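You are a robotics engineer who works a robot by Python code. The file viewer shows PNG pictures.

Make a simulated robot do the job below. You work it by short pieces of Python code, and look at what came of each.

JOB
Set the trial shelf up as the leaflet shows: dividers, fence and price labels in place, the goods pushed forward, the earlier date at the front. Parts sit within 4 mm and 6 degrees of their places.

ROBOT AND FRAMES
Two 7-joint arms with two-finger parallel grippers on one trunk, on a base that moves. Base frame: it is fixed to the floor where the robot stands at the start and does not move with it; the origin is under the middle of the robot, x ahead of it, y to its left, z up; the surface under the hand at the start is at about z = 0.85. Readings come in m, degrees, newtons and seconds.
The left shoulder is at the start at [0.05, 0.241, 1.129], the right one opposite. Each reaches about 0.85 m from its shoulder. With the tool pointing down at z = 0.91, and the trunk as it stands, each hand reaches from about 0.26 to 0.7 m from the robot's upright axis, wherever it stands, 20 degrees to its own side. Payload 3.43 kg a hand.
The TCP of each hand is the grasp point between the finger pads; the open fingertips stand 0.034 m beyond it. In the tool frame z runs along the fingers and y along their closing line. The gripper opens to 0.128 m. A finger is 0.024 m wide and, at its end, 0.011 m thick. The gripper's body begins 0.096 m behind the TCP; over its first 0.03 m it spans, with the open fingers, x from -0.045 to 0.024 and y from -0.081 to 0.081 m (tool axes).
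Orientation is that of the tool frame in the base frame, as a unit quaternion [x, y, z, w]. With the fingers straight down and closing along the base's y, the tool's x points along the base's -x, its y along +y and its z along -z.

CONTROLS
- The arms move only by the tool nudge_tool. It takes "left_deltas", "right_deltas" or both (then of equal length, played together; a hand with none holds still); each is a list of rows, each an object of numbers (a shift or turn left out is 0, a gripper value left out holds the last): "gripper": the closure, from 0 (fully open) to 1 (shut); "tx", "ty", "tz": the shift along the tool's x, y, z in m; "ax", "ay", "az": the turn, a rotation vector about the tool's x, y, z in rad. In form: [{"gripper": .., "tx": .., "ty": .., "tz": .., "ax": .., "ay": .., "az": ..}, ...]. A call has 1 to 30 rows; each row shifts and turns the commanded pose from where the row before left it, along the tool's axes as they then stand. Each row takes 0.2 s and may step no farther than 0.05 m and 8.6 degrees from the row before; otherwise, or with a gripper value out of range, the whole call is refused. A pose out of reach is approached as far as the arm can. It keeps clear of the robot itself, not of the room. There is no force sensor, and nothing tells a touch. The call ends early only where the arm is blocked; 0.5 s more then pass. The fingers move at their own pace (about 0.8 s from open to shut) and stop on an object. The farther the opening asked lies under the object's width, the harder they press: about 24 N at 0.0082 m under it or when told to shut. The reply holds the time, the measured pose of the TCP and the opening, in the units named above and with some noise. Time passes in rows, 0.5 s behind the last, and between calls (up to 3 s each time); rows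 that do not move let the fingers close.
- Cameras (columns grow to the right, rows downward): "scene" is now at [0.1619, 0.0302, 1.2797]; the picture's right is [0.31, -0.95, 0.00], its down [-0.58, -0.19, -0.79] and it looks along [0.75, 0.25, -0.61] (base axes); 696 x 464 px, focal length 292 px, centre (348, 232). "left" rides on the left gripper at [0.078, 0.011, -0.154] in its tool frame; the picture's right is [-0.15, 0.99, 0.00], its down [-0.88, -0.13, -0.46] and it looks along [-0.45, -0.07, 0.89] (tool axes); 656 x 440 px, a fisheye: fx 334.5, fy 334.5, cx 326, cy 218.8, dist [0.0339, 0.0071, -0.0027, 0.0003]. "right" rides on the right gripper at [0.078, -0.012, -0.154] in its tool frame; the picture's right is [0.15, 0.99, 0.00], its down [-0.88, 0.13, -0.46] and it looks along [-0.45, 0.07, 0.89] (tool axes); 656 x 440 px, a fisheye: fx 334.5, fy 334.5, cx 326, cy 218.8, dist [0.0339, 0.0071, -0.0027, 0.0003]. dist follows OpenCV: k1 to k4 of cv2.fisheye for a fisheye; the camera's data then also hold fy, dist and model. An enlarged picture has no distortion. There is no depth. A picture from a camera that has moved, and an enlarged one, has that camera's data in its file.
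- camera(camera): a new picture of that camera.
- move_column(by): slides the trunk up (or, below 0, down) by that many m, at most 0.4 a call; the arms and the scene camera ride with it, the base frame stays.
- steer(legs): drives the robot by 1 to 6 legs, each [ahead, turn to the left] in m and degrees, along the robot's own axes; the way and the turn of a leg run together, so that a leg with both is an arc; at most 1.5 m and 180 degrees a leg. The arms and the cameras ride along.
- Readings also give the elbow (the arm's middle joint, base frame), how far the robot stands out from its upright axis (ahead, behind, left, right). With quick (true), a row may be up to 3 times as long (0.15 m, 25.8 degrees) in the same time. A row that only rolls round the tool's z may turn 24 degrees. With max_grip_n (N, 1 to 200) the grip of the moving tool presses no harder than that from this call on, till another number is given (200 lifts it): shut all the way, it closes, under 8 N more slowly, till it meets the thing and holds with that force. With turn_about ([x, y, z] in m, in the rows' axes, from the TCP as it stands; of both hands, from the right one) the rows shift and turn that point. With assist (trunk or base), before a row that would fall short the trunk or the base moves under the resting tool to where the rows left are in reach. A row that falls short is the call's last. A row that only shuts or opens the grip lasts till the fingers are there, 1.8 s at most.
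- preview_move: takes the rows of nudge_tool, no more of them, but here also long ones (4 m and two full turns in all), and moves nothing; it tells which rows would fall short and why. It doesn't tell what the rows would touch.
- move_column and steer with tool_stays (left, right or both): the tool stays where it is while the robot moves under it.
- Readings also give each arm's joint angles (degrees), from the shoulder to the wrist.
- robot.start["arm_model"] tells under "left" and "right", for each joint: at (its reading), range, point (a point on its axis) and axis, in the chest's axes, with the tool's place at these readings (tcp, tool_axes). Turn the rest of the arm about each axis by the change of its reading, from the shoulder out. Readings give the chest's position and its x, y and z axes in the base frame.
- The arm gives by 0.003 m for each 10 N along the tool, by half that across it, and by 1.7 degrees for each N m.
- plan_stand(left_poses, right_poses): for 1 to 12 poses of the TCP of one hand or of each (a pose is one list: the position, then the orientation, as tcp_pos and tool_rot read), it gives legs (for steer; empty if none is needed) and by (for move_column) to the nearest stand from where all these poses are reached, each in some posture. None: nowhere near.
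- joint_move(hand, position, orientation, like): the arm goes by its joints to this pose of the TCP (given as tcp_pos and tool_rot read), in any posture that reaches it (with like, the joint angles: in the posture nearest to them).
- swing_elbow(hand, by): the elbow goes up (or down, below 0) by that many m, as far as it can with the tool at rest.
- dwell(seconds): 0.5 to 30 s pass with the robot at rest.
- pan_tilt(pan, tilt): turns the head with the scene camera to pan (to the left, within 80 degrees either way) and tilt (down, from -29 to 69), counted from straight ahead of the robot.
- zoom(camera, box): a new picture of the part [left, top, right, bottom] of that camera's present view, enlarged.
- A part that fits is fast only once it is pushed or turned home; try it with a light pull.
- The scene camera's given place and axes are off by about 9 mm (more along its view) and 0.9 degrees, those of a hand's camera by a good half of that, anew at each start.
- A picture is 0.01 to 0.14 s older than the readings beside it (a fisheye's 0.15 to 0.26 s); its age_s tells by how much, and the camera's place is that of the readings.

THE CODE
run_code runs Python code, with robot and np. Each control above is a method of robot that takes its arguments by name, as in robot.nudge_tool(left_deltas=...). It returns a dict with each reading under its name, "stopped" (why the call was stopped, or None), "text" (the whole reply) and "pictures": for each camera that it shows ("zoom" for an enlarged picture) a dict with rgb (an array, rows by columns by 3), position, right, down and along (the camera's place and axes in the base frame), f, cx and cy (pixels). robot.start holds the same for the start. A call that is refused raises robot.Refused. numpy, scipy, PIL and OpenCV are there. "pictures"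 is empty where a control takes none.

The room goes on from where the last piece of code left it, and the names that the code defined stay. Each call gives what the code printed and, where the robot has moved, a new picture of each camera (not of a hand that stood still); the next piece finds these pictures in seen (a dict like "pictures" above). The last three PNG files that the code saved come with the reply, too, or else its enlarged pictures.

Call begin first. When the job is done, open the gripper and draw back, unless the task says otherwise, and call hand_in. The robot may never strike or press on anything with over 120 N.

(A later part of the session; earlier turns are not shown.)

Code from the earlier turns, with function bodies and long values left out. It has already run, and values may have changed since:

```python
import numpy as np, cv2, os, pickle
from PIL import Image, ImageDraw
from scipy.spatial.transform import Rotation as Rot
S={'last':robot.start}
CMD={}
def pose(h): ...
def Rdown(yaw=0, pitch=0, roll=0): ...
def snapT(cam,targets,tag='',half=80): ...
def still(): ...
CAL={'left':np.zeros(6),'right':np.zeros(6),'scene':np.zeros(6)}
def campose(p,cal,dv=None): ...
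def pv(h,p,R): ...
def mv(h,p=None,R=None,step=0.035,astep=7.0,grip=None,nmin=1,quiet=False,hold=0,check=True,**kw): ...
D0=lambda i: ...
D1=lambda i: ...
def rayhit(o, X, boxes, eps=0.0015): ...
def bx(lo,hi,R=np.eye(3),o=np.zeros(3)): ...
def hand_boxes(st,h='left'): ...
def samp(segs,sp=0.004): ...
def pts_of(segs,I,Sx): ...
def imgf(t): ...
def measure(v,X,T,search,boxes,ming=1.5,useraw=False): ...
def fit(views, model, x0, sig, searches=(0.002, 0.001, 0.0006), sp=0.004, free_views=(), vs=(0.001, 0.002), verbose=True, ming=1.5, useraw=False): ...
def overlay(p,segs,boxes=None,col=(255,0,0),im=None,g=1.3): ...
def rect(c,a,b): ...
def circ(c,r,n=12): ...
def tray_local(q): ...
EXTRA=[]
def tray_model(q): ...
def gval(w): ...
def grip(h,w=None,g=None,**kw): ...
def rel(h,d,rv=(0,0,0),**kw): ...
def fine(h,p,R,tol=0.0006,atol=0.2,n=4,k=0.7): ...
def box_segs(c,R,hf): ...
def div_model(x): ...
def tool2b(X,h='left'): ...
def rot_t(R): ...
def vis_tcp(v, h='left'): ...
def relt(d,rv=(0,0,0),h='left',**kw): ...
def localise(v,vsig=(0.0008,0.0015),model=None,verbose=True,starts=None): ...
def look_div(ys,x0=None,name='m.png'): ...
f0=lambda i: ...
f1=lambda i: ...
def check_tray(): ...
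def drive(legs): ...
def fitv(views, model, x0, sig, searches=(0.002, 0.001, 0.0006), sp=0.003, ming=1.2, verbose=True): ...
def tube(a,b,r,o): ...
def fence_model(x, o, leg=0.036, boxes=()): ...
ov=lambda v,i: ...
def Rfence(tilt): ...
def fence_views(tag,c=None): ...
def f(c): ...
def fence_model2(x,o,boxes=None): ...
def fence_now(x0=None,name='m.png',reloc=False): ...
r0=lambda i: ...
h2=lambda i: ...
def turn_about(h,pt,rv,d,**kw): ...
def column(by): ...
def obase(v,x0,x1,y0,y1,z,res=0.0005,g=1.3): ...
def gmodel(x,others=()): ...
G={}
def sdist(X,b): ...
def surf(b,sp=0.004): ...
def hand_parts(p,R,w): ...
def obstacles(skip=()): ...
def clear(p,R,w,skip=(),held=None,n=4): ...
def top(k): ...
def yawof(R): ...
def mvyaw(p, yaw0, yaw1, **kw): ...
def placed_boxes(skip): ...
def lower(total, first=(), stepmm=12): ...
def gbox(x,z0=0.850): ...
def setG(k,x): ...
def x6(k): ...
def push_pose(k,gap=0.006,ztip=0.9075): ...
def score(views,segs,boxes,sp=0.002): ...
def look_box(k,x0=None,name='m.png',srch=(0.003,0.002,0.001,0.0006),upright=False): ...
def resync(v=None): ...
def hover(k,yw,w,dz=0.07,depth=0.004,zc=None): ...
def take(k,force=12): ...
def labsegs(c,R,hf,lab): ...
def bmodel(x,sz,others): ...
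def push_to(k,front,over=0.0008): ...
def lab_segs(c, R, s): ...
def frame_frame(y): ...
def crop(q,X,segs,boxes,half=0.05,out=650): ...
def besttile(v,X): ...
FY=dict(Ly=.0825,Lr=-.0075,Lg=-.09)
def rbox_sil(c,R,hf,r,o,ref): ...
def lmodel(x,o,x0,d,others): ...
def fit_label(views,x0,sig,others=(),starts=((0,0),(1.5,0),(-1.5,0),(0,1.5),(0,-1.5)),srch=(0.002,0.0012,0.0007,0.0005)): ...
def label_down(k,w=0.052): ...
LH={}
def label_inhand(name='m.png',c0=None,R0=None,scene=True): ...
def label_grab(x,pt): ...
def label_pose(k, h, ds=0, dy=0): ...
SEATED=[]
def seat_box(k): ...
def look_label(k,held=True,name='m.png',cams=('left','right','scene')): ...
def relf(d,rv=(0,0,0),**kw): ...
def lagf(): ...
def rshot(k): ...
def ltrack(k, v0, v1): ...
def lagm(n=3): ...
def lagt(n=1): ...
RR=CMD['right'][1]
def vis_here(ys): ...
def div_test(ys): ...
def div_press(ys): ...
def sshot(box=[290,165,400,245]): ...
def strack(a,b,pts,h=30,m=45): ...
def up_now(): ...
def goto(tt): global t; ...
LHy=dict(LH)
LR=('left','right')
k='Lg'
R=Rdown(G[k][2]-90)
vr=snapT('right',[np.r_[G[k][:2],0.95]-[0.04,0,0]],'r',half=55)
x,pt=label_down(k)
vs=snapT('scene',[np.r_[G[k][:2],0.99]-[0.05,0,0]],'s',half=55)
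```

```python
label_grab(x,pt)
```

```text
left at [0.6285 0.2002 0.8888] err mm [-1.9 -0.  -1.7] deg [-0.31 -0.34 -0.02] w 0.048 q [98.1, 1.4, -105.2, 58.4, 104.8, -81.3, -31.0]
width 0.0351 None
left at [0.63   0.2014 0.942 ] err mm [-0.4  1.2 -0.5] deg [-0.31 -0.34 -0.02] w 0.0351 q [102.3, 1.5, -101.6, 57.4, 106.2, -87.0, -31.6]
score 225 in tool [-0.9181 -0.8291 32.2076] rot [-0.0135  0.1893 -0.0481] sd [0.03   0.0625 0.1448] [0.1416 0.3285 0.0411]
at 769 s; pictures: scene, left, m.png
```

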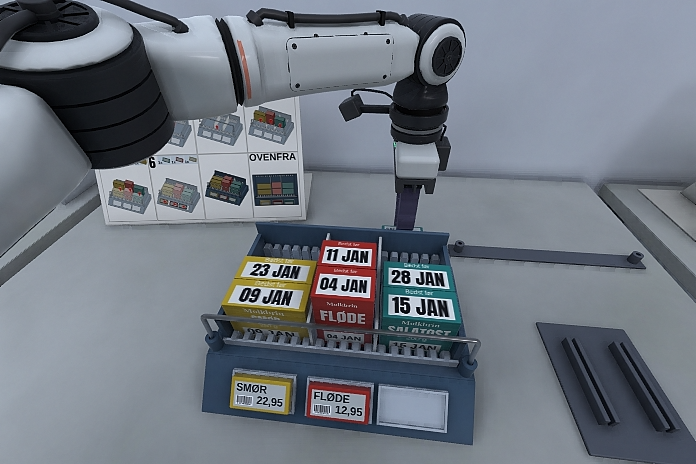

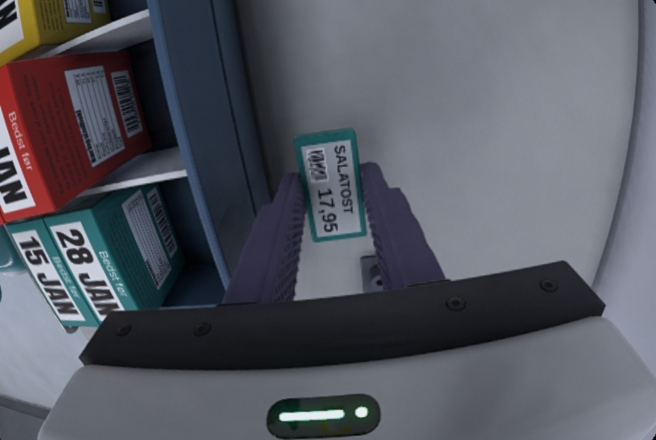

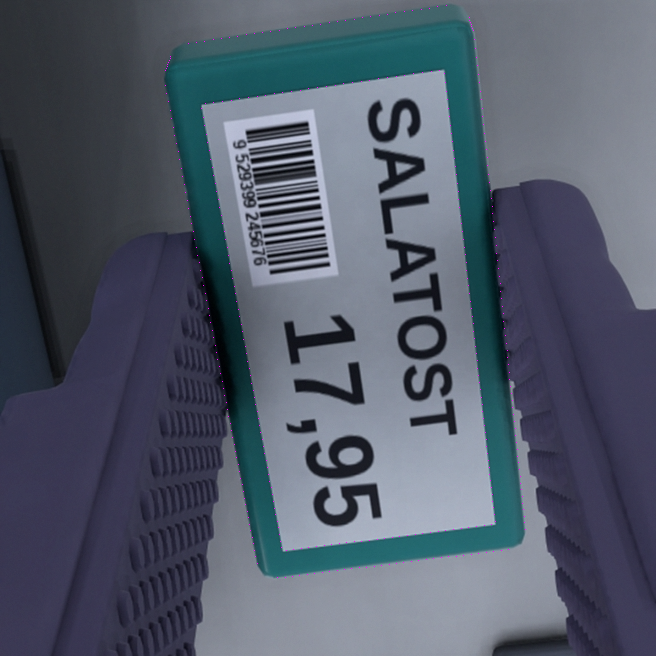

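```python
mv('left',[0.632,0.201,1.085],R,step=0.02)
mv('left',[0.56,0.28,1.09],R)
drive([[-0.255,0]])
mv('right',[0.30,-0.04,1.0],RR)
CMD['left']=(pose('left')[0],CMD['left'][1])
p,Rl=label_pose(k,0.10); print(p, pv('left',p+[0,0,.02],Rl), pv('left',*label_pose(k,0.0)))
print(clear(*label_pose(k,0.0),0.046,skip=('Ly','Lr','Lg'),n=5))
```

```text
left at [0.6321 0.2036 1.0856] err mm [0.1 2.6 0.6] deg [-0.15 -0.33 -0.02] w 0.0351 q [114.3, -4.8, -96.8, 40.2, 112.4, -102.4, -39.9]
left at [0.5596 0.2811 1.0885] err mm [-0.4  1.1 -1.5] deg [-0.39 -0.42  0.07] w 0.0351 q [118.2, 19.4, -94.4, 78.6, 115.1, -99.6, -25.4]
None time_s: 773.9 [-0.1712, 0.1986, 0.6] [-0.1681, 0.1999, 1.1224]
right at [ 0.3011 -0.0386  1.0003] err mm [1.1 1.4 0.3] deg [0.18 0.31 0.74] w 0.1278 q [69.3, 63.2, -54.5, 91.9, 121.6, -86.0, -60.8]
[0.2823 0.171  0.977 ] every row is in reach every row is in reach
[(6.4, 'tip-1', 'table'), (7.3, 'tip+1', 'plat'), (16.5, 'tip+1', 'ft'), (27.9, 'fing-1', 'table'), (29.4, 'tip+1', 'g15')]
at 776 s; pictures: scene, right, left
```

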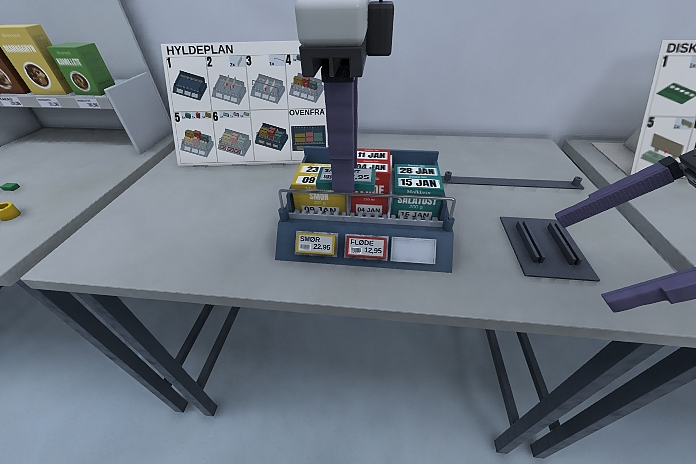

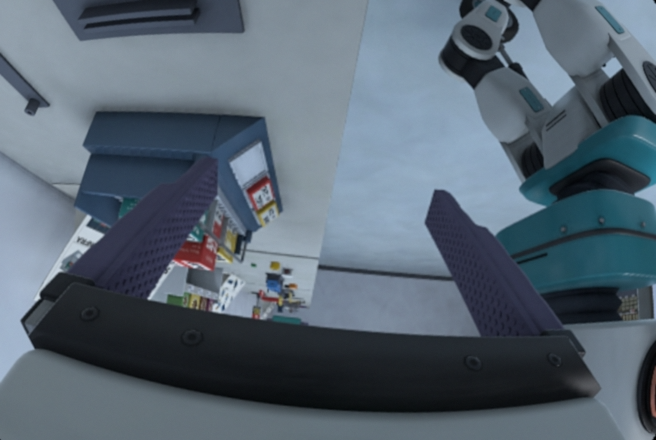

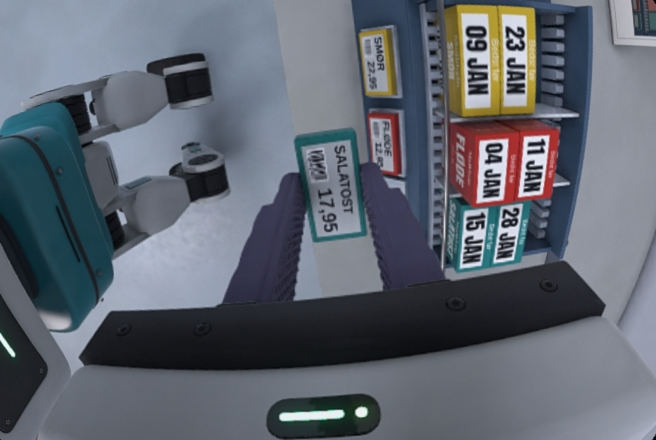

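```python
p,Rl=label_pose(k,0.10); mv('left',p+[0,0,.02],Rl)
mv('left',*label_pose(k,0.025),step=0.02,hold=2); still()
LH['rdv']=np.zeros(6)
off,rot=look_label(k,cams=LR)
```

```text
left at [0.2843 0.1719 0.9985] err mm [2.  0.9 1.5] deg [-0.31 -0.56  0.3 ] w 0.0351 q [121.9, 2.0, -107.2, 113.2, 71.2, -81.5, 27.7]
left at [0.3369 0.1766 0.9232] err mm [ 1.7  2.2 -0.7] deg [-0.31 -0.56  0.3 ] w 0.0351 q [112.6, 0.6, -117.0, 105.6, 60.2, -74.2, 27.9]
loc left score 103 n 162 med 0.09 [ 1.28 -2.86  0.38] [-0.034  0.073  0.015]
loc right score 206 n 264 med 0.04 [0.63 0.37 0.36] [0.162 0.15  0.038]
by hand camera  s,y,n [ 2.94  0.44 23.38] rot [-0.07 -0.41  0.48]
all cameras 368 s,y,n [ 2.96  0.66 23.54] rot [-0.87  0.07  0.65]
at 780 s; pictures: scene, left, m.png
```

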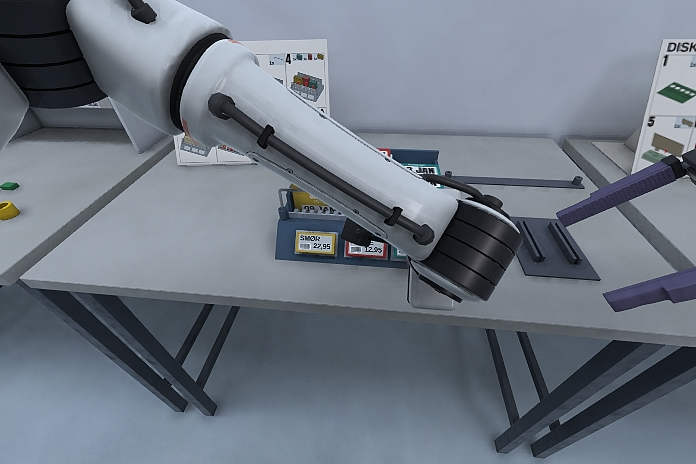

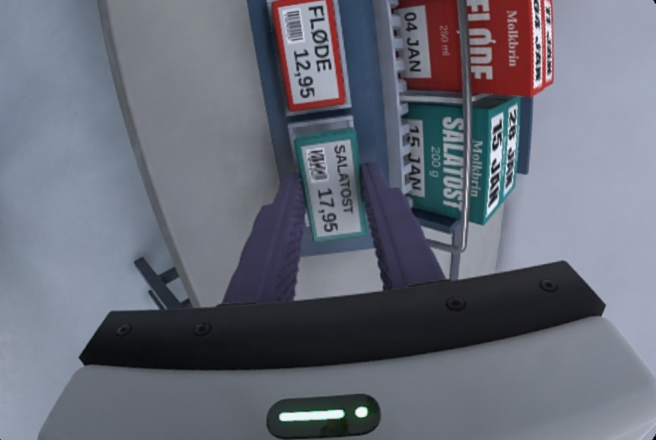

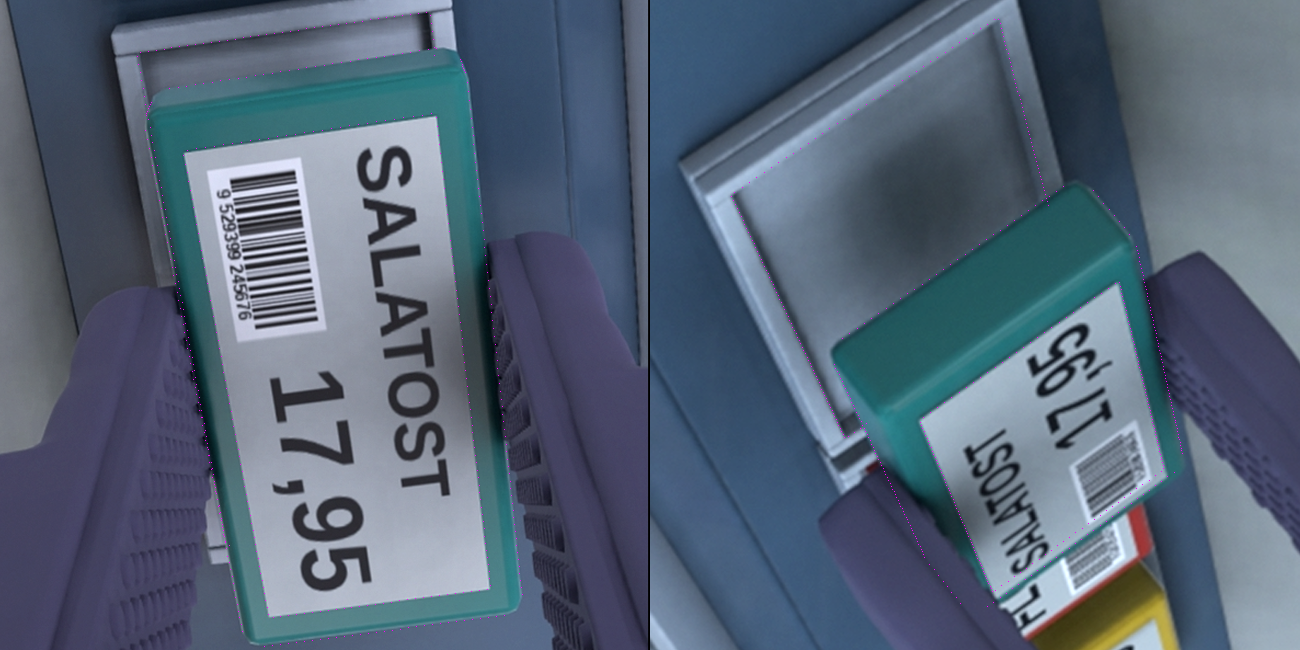

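```python
relf([-2.95,-0.55,-17.5],rv=(0.4,0.1,-0.55),step=0.006,hold=2); still()
off,rot=look_label(k,cams=LR)
```

```text
left at [0.3474 0.1749 0.9097] err mm [1.8 0.7 0.2] deg [-0.59 -0.59  0.12] w 0.0351 q [110.7, 0.0, -118.5, 103.1, 58.7, -72.8, 26.8]
loc left score 104 n 158 med 0.09 [ 0.53 -0.13  0.71] [-0.046 -0.013  0.007]
loc right score 156 n 207 med 0.03 [0.82 0.37 0.69] [0.16  0.199 0.057]
by hand camera  s,y,n [ 0.61 -0.44  6.04] rot [ 0.   -0.17 -0.2 ]
all cameras 383 s,y,n [ 0.69 -0.08  6.52] rot [ 0.28 -0.56 -0.08]
at 782 s; pictures: scene, left, m.png
```

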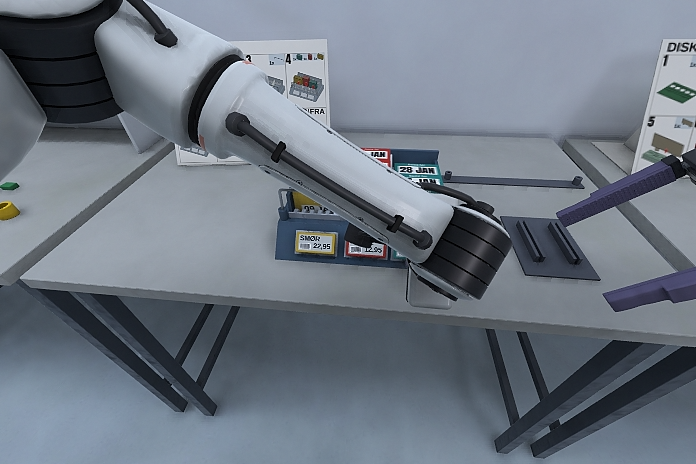

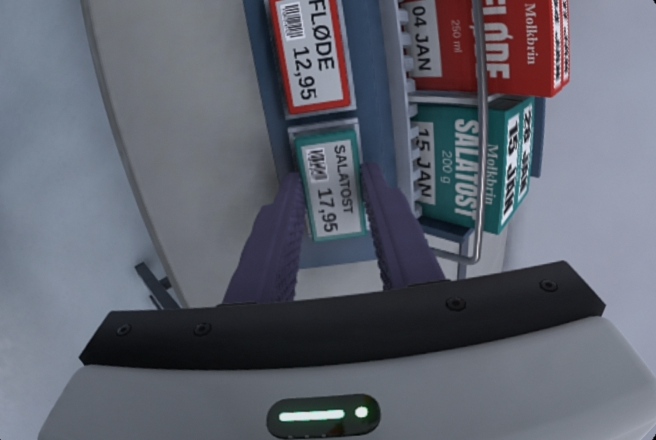

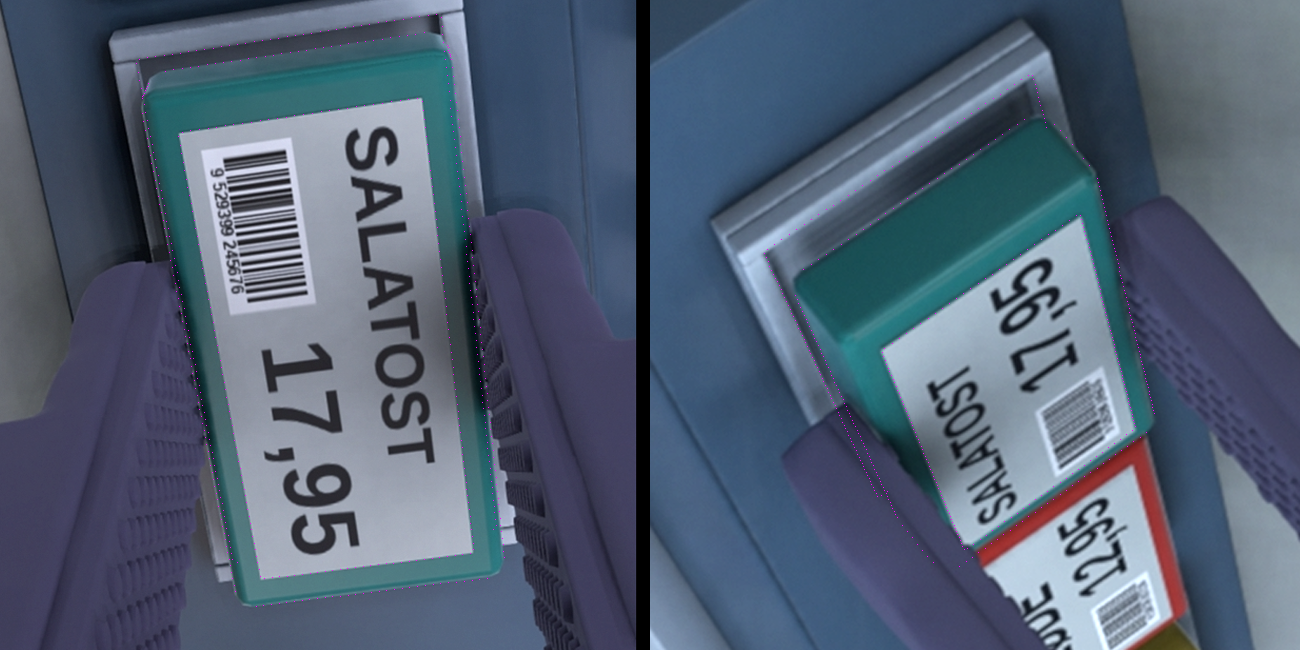

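```python
va=rshot(k); relf([-0.6,0.1,-1.5],rv=(0,0.3,0.1),hold=2,quiet=True); tot=-1.5
l1=lagm(2); print(ltrack(k,va,rshot(k)))
for d in (-1.1,-1.1,-1.1,-1.1,-1.1,-0.6):
    relf([0,0,d],hold=2,quiet=True); tot+=d
    print(round(tot,1),(lagm(1)-l1).round(1), ltrack(k,va,rshot(k)))
off,rot=look_label(k,cams=LR)
```

```text
[ 0.12 -1.94]
-2.6 [ 0.9  0.4 -0.8] [ 0.06 -3.39]
-3.7 [-0.5 -1.1 -1.5] [-0.76 -4.19]
-4.8 [ 1.   0.1 -1.4] [-0.05 -4.86]
-5.9 [-0.3 -0.  -0.8] [-0.55 -5.56]
-7.0 [-0.3 -0.   0.3] [-0.64 -5.52]
-7.6 [-0.3 -0.1  0.9] [-0.53 -5.54]
loc left score 97 n 158 med 0.10 [-0.2  -0.61 -0.51] [-0.015  0.047 -0.021]
loc right score 139 n 191 med 0.05 [ 2.57  0.42 -0.11] [ 0.095  0.105 -0.022]
by hand camera  s,y,n [-0.   -0.36  0.53] rot [-0.02  0.14 -0.16]
all cameras 374 s,y,n [ 0.06 -0.07  1.07] rot [ 0.05 -0.09 -0.05]
at 791 s; pictures: scene, left, m.png
```

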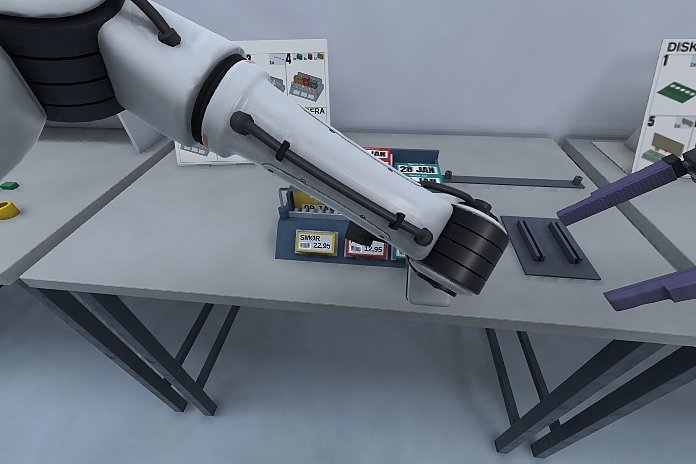

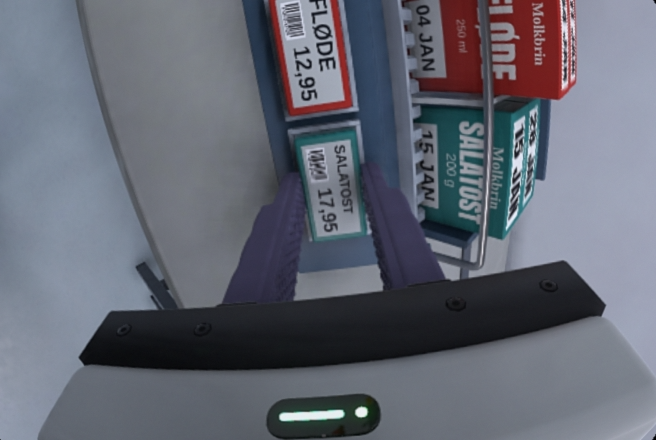

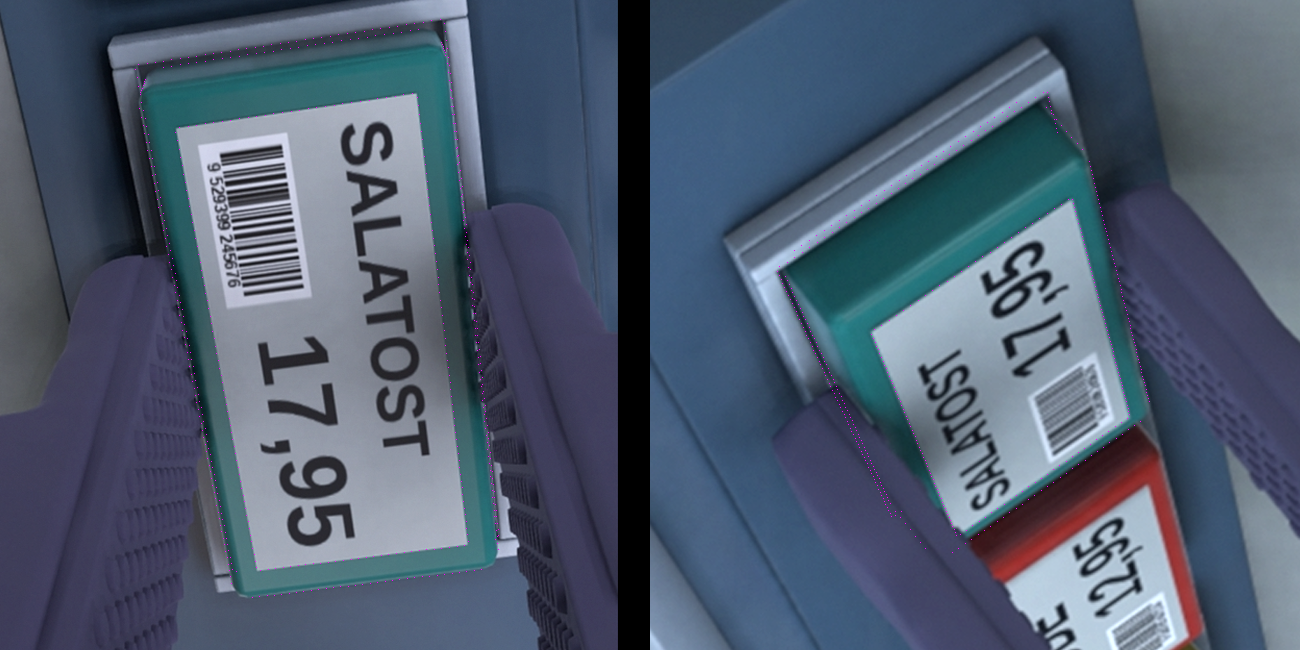

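```python
relf([0,0,0],hold=1,quiet=True,max_grip_n=22)
for d in (-1.4,-1.4,-1.4,3.2,3.2,1.1,0.7,0.7):
    relf([0,0,d],hold=2,quiet=True); tot+=d
    tr=ltrack(k,va,rshot(k)); print(round(tot,1),(lagm(1)-l1).round(1), tr,S['last']['left_grip_width'])
```

```text
-9.0 [-0.4 -0.1  2.3] [-0.53 -5.44] 0.0354
-10.4 [-0.4 -0.1  3.7] [-0.59 -5.48] 0.0354
-11.8 [-0.4 -0.1  5.1] [-0.6  -5.36] 0.0354
-8.6 [-0.4 -0.1  1.9] [-0.66 -5.51] 0.0354
-5.4 [-0.4 -0.1 -1.3] [-0.69 -5.61] 0.0354
-4.3 [-0.4 -0.1 -2.4] [-0.62 -5.51] 0.0354
-3.6 [-0.3 -0.1 -3.1] [-0.62 -5.6 ] 0.0354
-2.9 [-0.4 -0.1 -3.8] [-0.73 -5.63] 0.0354
at 801 s; pictures: scene, 2477_zoom.png, 2481_zoom.png, 2485_zoom.png
```

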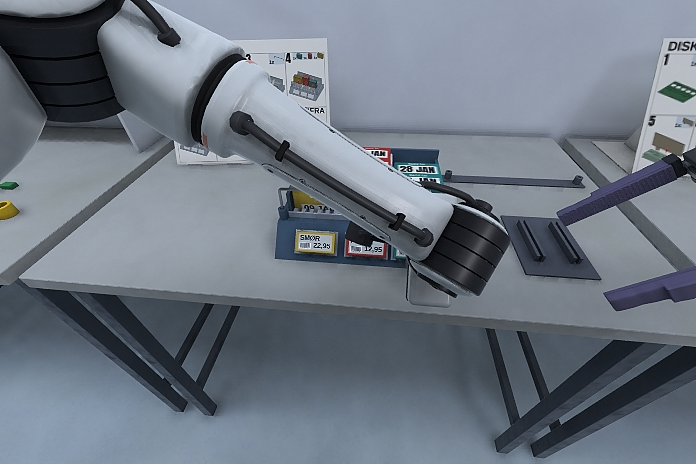

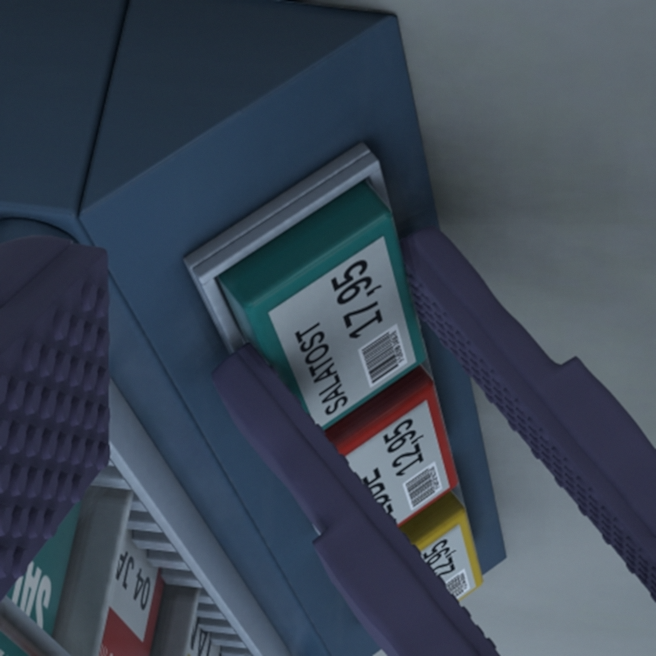

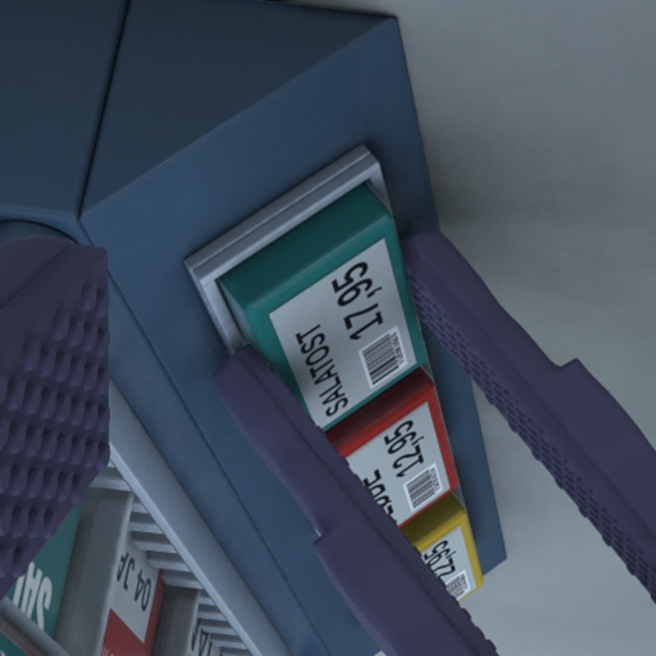

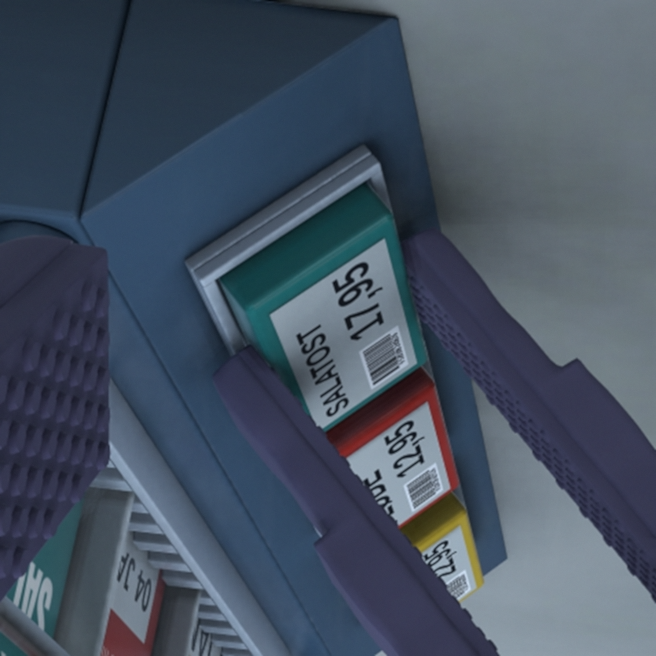

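```python
relf([0,0,-3.0],hold=2,quiet=True); tot-=3.0
grip('left',0.046); still()
print(ltrack(k,va,rshot(k)))
relf([0,0,50],step=0.01,hold=2); still()
print(ltrack(k,va,rshot(k)))
off,rot=look_label(k,held=False,cams=LR); SEATED.append(k); print(SEATED)
```

```text
width 0.046 None
[-0.61 -5.54]
left at [0.3167 0.1731 0.9403] err mm [ 2.6  0.8 -0.1] deg [-0.42 -0.27  0.01] w 0.046 q [115.4, 0.6, -114.3, 108.6, 63.8, -76.7, 27.9]
[-0.62 -5.58]
loc left score 154 n 220 med 0.07 [ 0.85 -0.63  0.14] [0.027 0.05  0.123]
loc right score 197 n 243 med 0.04 [ 0.75 -3.39 -0.5 ] [ 0.22  -0.364  0.14 ]
all cameras 458 s,y,n [-0.19 -0.17  0.38] rot [ 0.19  0.23 -0.1 ]
['Ly', 'Lr', 'Lg']
at 805 s; pictures: scene, left, m.png
```

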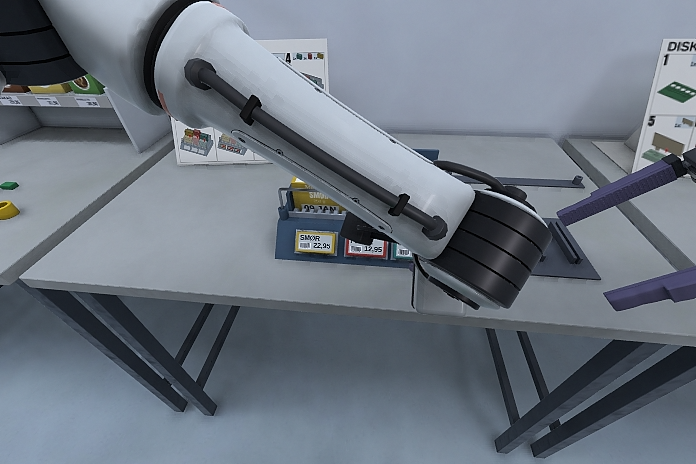

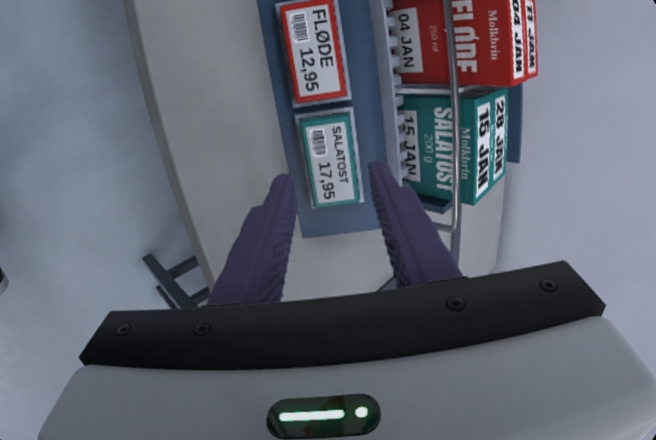

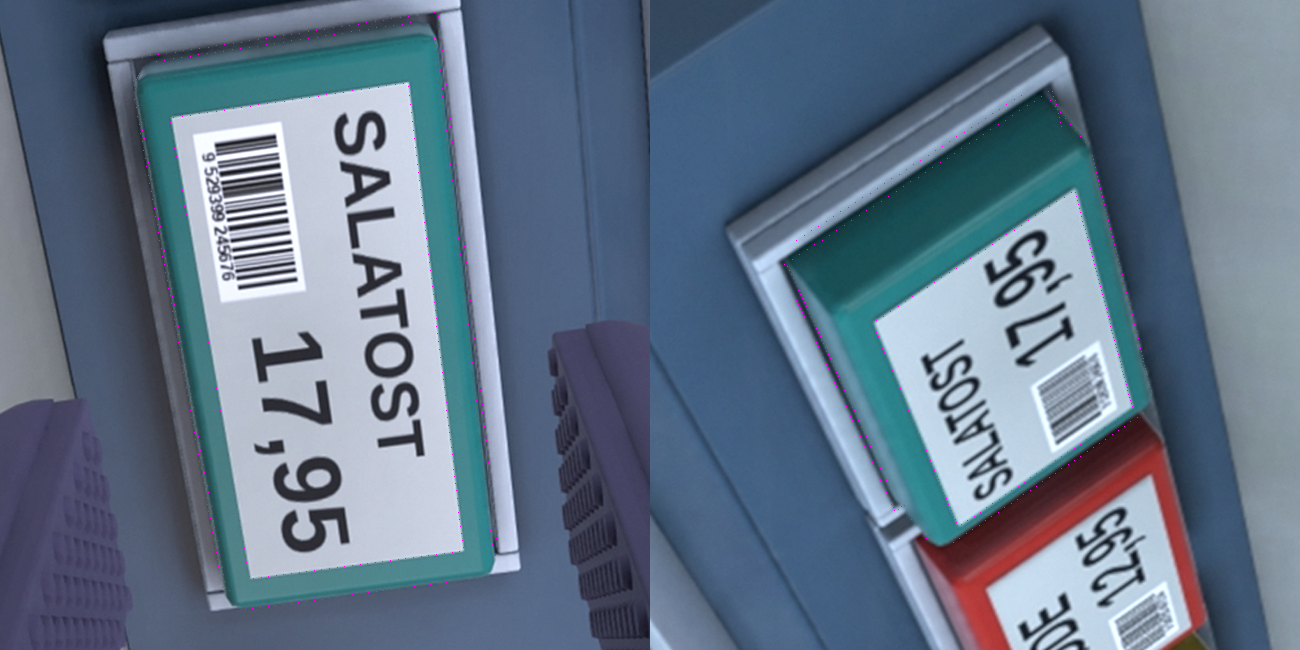

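```python
k='Ly'
for kk in ('c','R','cc','Rc'): LH[kk]=LHy[kk]
LH.pop(('box','Ly'),None)
CMD['left']=(pose('left')[0],CMD['left'][1])
mv('left',*label_pose(k,0.05),step=0.03,hold=1)
mv('right',[0.30,0.0,1.0],RR,quiet=True)
mv('left',*label_pose(k,0.020),step=0.01,hold=2); still()
def phantom(k):
    c,Rm=frame_frame(FY[k]); ey=Rm[:,1]
    v=snapT('left',[c+ey*0.005,c+ey*0.065,c+ey*0.03+Rm[:,0]*0.05,c-ey*0.08],'ll',half=68)
    n=len(EXTRA); EXTRA.extend(placed_boxes(None)+[seat_box(j) for j in SEATED]); localise(v,vsig=(0.001,0.0015)); del EXTRA[n:]
    x0=np.r_[c+Rm[:,2]*0.0037,Rot.from_matrix(Rm).as_euler('xyz')]
    x,sc=fit_label([v],x0,[.001,.001,.001,.005,.005,.005])
    o,Rc=campose(v['raw'],CAL['left'],v['dv']); ph=o+Rc@LH['cc']; Rp=Rot.from_matrix(Rc)*LH['Rc']
    d=Rm.T@(ph-x[:3])*1000; r=np.degrees((Rot.from_matrix(Rm).inv()*Rp).as_rotvec())
    print('label in frame',(Rm.T@(x[:3]-c)*1000-[0,0,3]).round(2),'grip point - label',d.round(2),'rot',r.round(2)); Image.fromarray(v['tiles'][0]['rgb']).save('m.png')
    return d,r
d,r=phantom(k)
```

```text
left at [0.3034 0.3427 0.9411] err mm [-1.9 -1.8 -1.9] deg [-0.24 -0.28 -0.22] w 0.046 q [122.9, 31.8, -127.0, 133.4, 51.1, -70.2, 25.2]
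left at [0.327  0.3446 0.9211] err mm [ 0.5 -1.2 -0.7] deg [-0.08 -0.2   0.03] w 0.046 q [117.8, 31.4, -127.7, 128.4, 47.0, -68.6, 23.9]
loc left score 127 n 214 med 0.07 [ 0.98 -1.92  0.36] [0.002 0.009 0.039]
label in frame [-0.09 -0.18  0.31] grip point - label [ 1.03 -2.04 17.87] rot [ 0.06 -0.11  0.15]
at 810 s; pictures: scene, right, left, m.png
```

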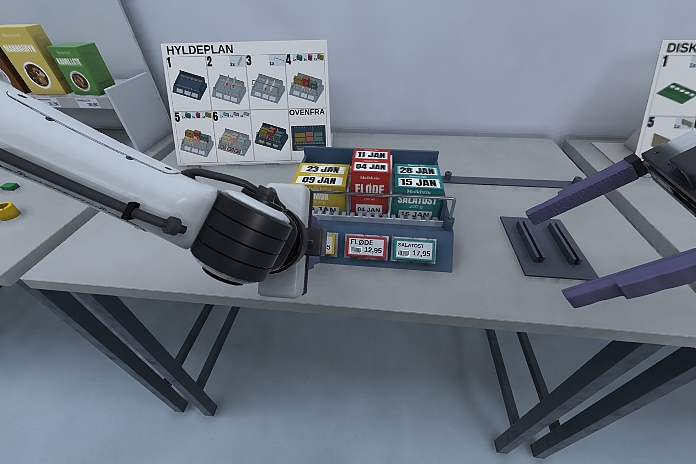

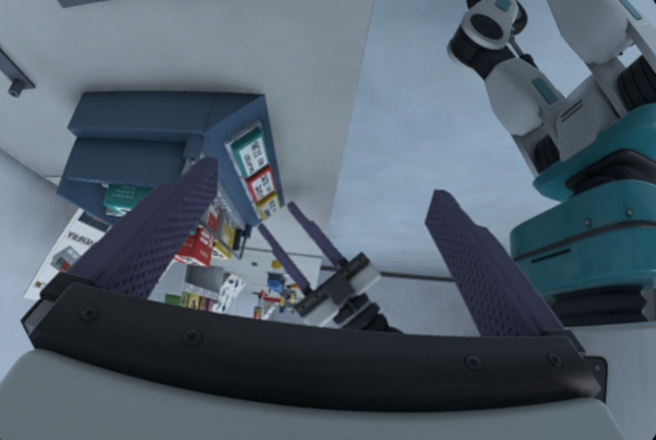

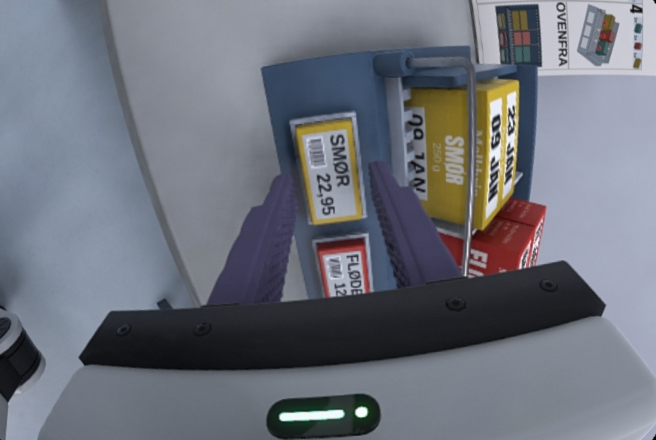

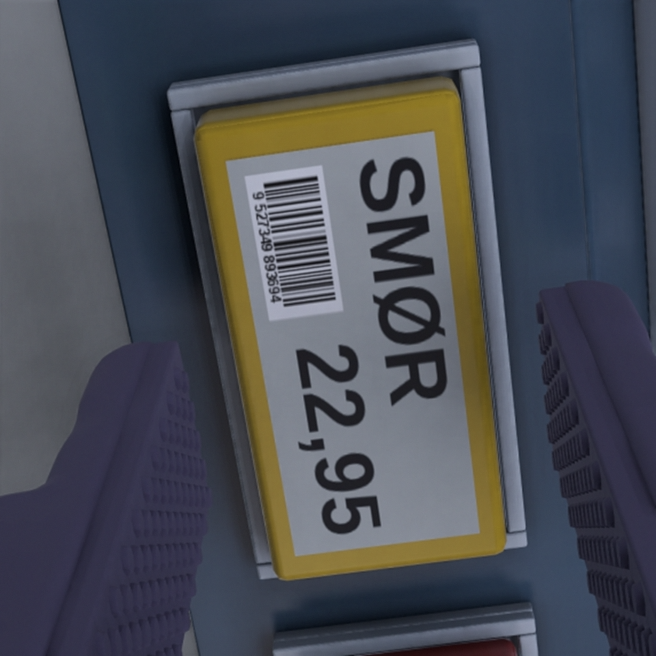

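```python
relf([-d[0],-d[1],-d[2]+1.0],step=0.005,hold=2,quiet=True); still()
d,r=phantom(k)
for i in range(3):
    if abs(d[0])<0.35 and abs(d[2])<1.1: break
    relf([-d[0],-d[1]*0.5,-d[2]*0.8],hold=2,quiet=True); still(); d,r=phantom(k)
```

```text
loc left score 98 n 162 med 0.08 [-0.57 -1.28  0.37] [0.027 0.025 0.067]
label in frame [ 0.01 -0.27  0.15] grip point - label [-0.26  0.24  2.38] rot [ 0.03 -0.05  0.22]
loc left score 93 n 165 med 0.08 [ 1.67 -1.21  0.26] [-0.001  0.006  0.089]
label in frame [-0.04 -0.28  0.13] grip point - label [0.49 0.49 0.4 ] rot [ 0.05 -0.08  0.19]
loc left score 109 n 168 med 0.09 [ 1.05 -0.84  0.16] [0.033 0.04  0.156]
label in frame [ 0.05 -0.04  0.61] grip point - label [-0.38 -0.09  0.2 ] rot [ 0.16 -0.06  0.16]
loc left score 104 n 175 med 0.07 [ 0.79 -0.23  0.19] [0.017 0.034 0.12 ]
label in frame [ 0.   -0.23  0.36] grip point - label [ 0.26 -0.39 -0.38] rot [ 0.08 -0.12  0.17]
at 815 s; pictures: scene, left, m.png
```

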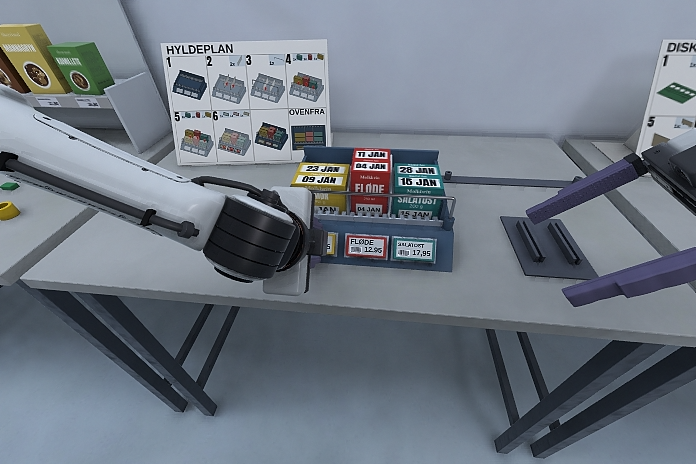

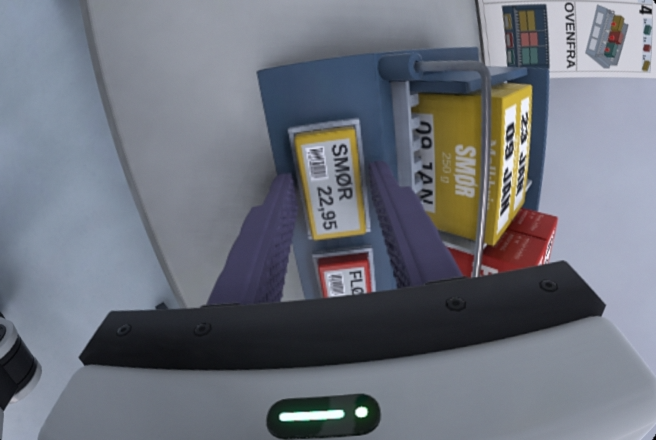

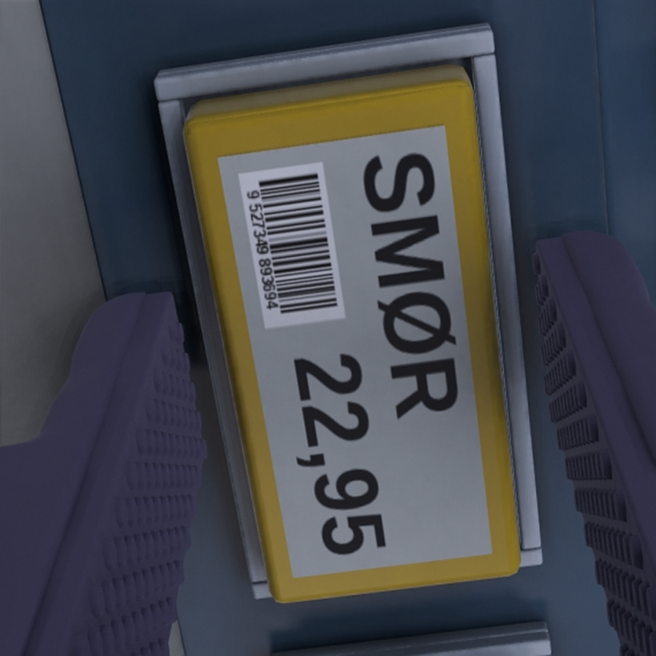

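```python
va=rshot(k)
grip('left',g=1.0,max_grip_n=20); l1=lagm(2); tot=0; print(ltrack(k,va,rshot(k)))
for d in (-2,-2,-2,3,3,1.1,0.7,0.7):
    relf([0,0,d],hold=2,quiet=True); tot+=d
    tr=ltrack(k,va,rshot(k)); print(round(tot,1),(lagm(1)-l1).round(1), tr,S['last']['left_grip_width'])
```

```text
width 0.0351 None
[-0.01 -0.  ]
-2 [-0.  -0.1  2. ] [0.09 0.06] 0.0351
-4 [-0.1 -0.   3.9] [-0.09  0.09] 0.0351
-6 [-0.1 -0.   5.9] [0.09 0.08] 0.0351
-3 [-0.1 -0.   2.9] [-0.02  0.05] 0.0351
0 [0. 0. 0.] [-0.14 -0.03] 0.0351
1.1 [ 0.   0.  -1.1] [ 0.04 -0.09] 0.0351
1.8 [ 0.  -0.  -1.8] [ 0.03 -0.05] 0.0351
2.5 [-0.1  0.   0.5] [-0.19  3.12] 0.0351
at 827 s; pictures: scene, left, 2577_zoom.png, 2581_zoom.png, 2585_zoom.png
```

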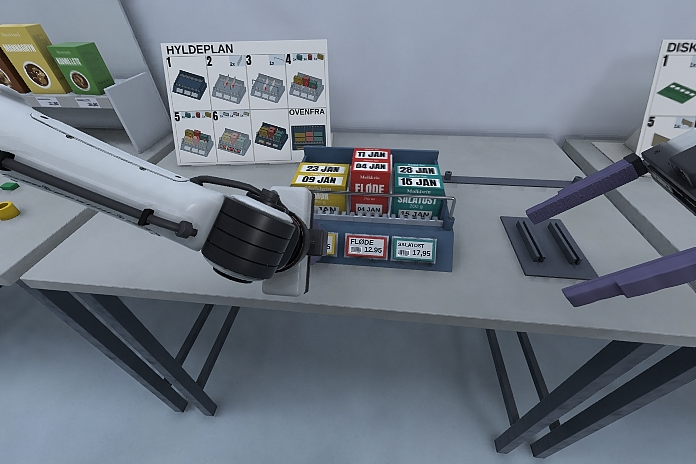

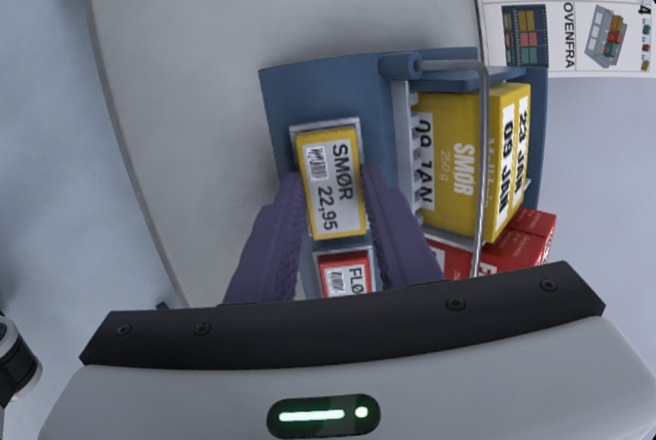

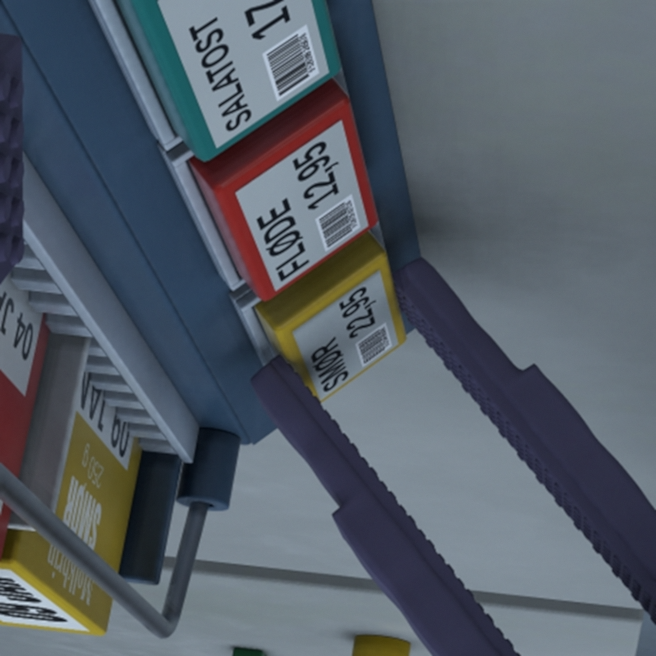

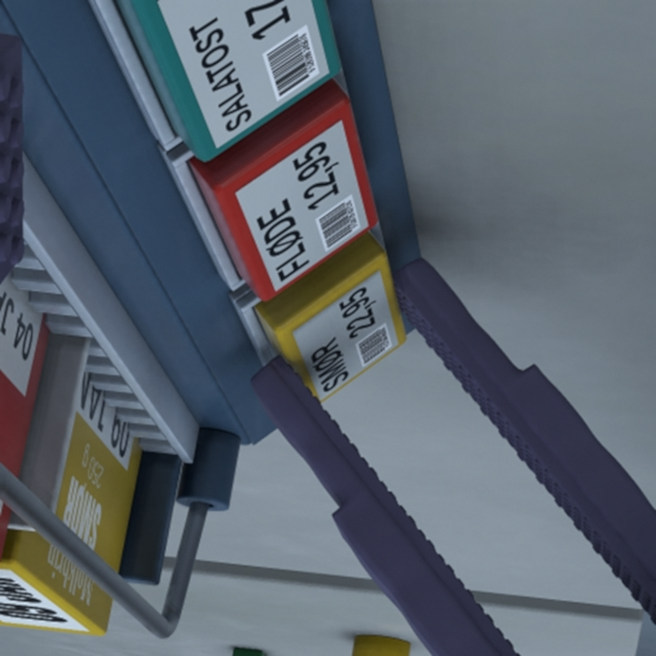

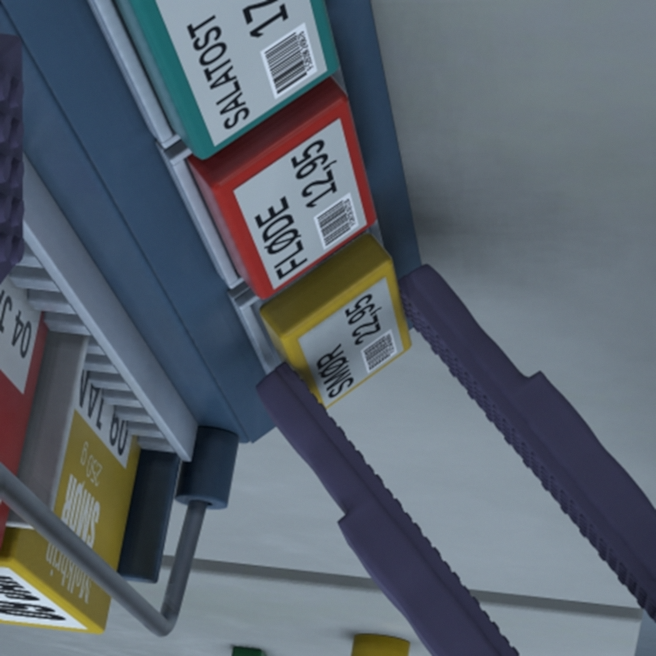

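```python
relf([0,0,4.0],hold=2,quiet=True); tot+=4; still()
print(ltrack(k,va,rshot(k)))
relf([0,0,-2.0],hold=2,quiet=True); tot-=2; still()
off,rot=look_label(k,cams=LR)
```

```text
[0.73 6.26]
loc left score 70 n 131 med 0.09 [ 1.9  -1.26  0.25] [ 0.013 -0.025  0.115]
loc right score 215 n 278 med 0.04 [ 2.49  1.53 -2.17] [ 0.169 -0.091  0.12 ]
by hand camera  s,y,n [ 0.67 -1.24  4.76] rot [ 0.06 -0.02  0.17]
all cameras 350 s,y,n [ 0.6  -0.8   5.39] rot [0.26 0.08 0.07]
at 829 s; pictures: scene, m.png
```

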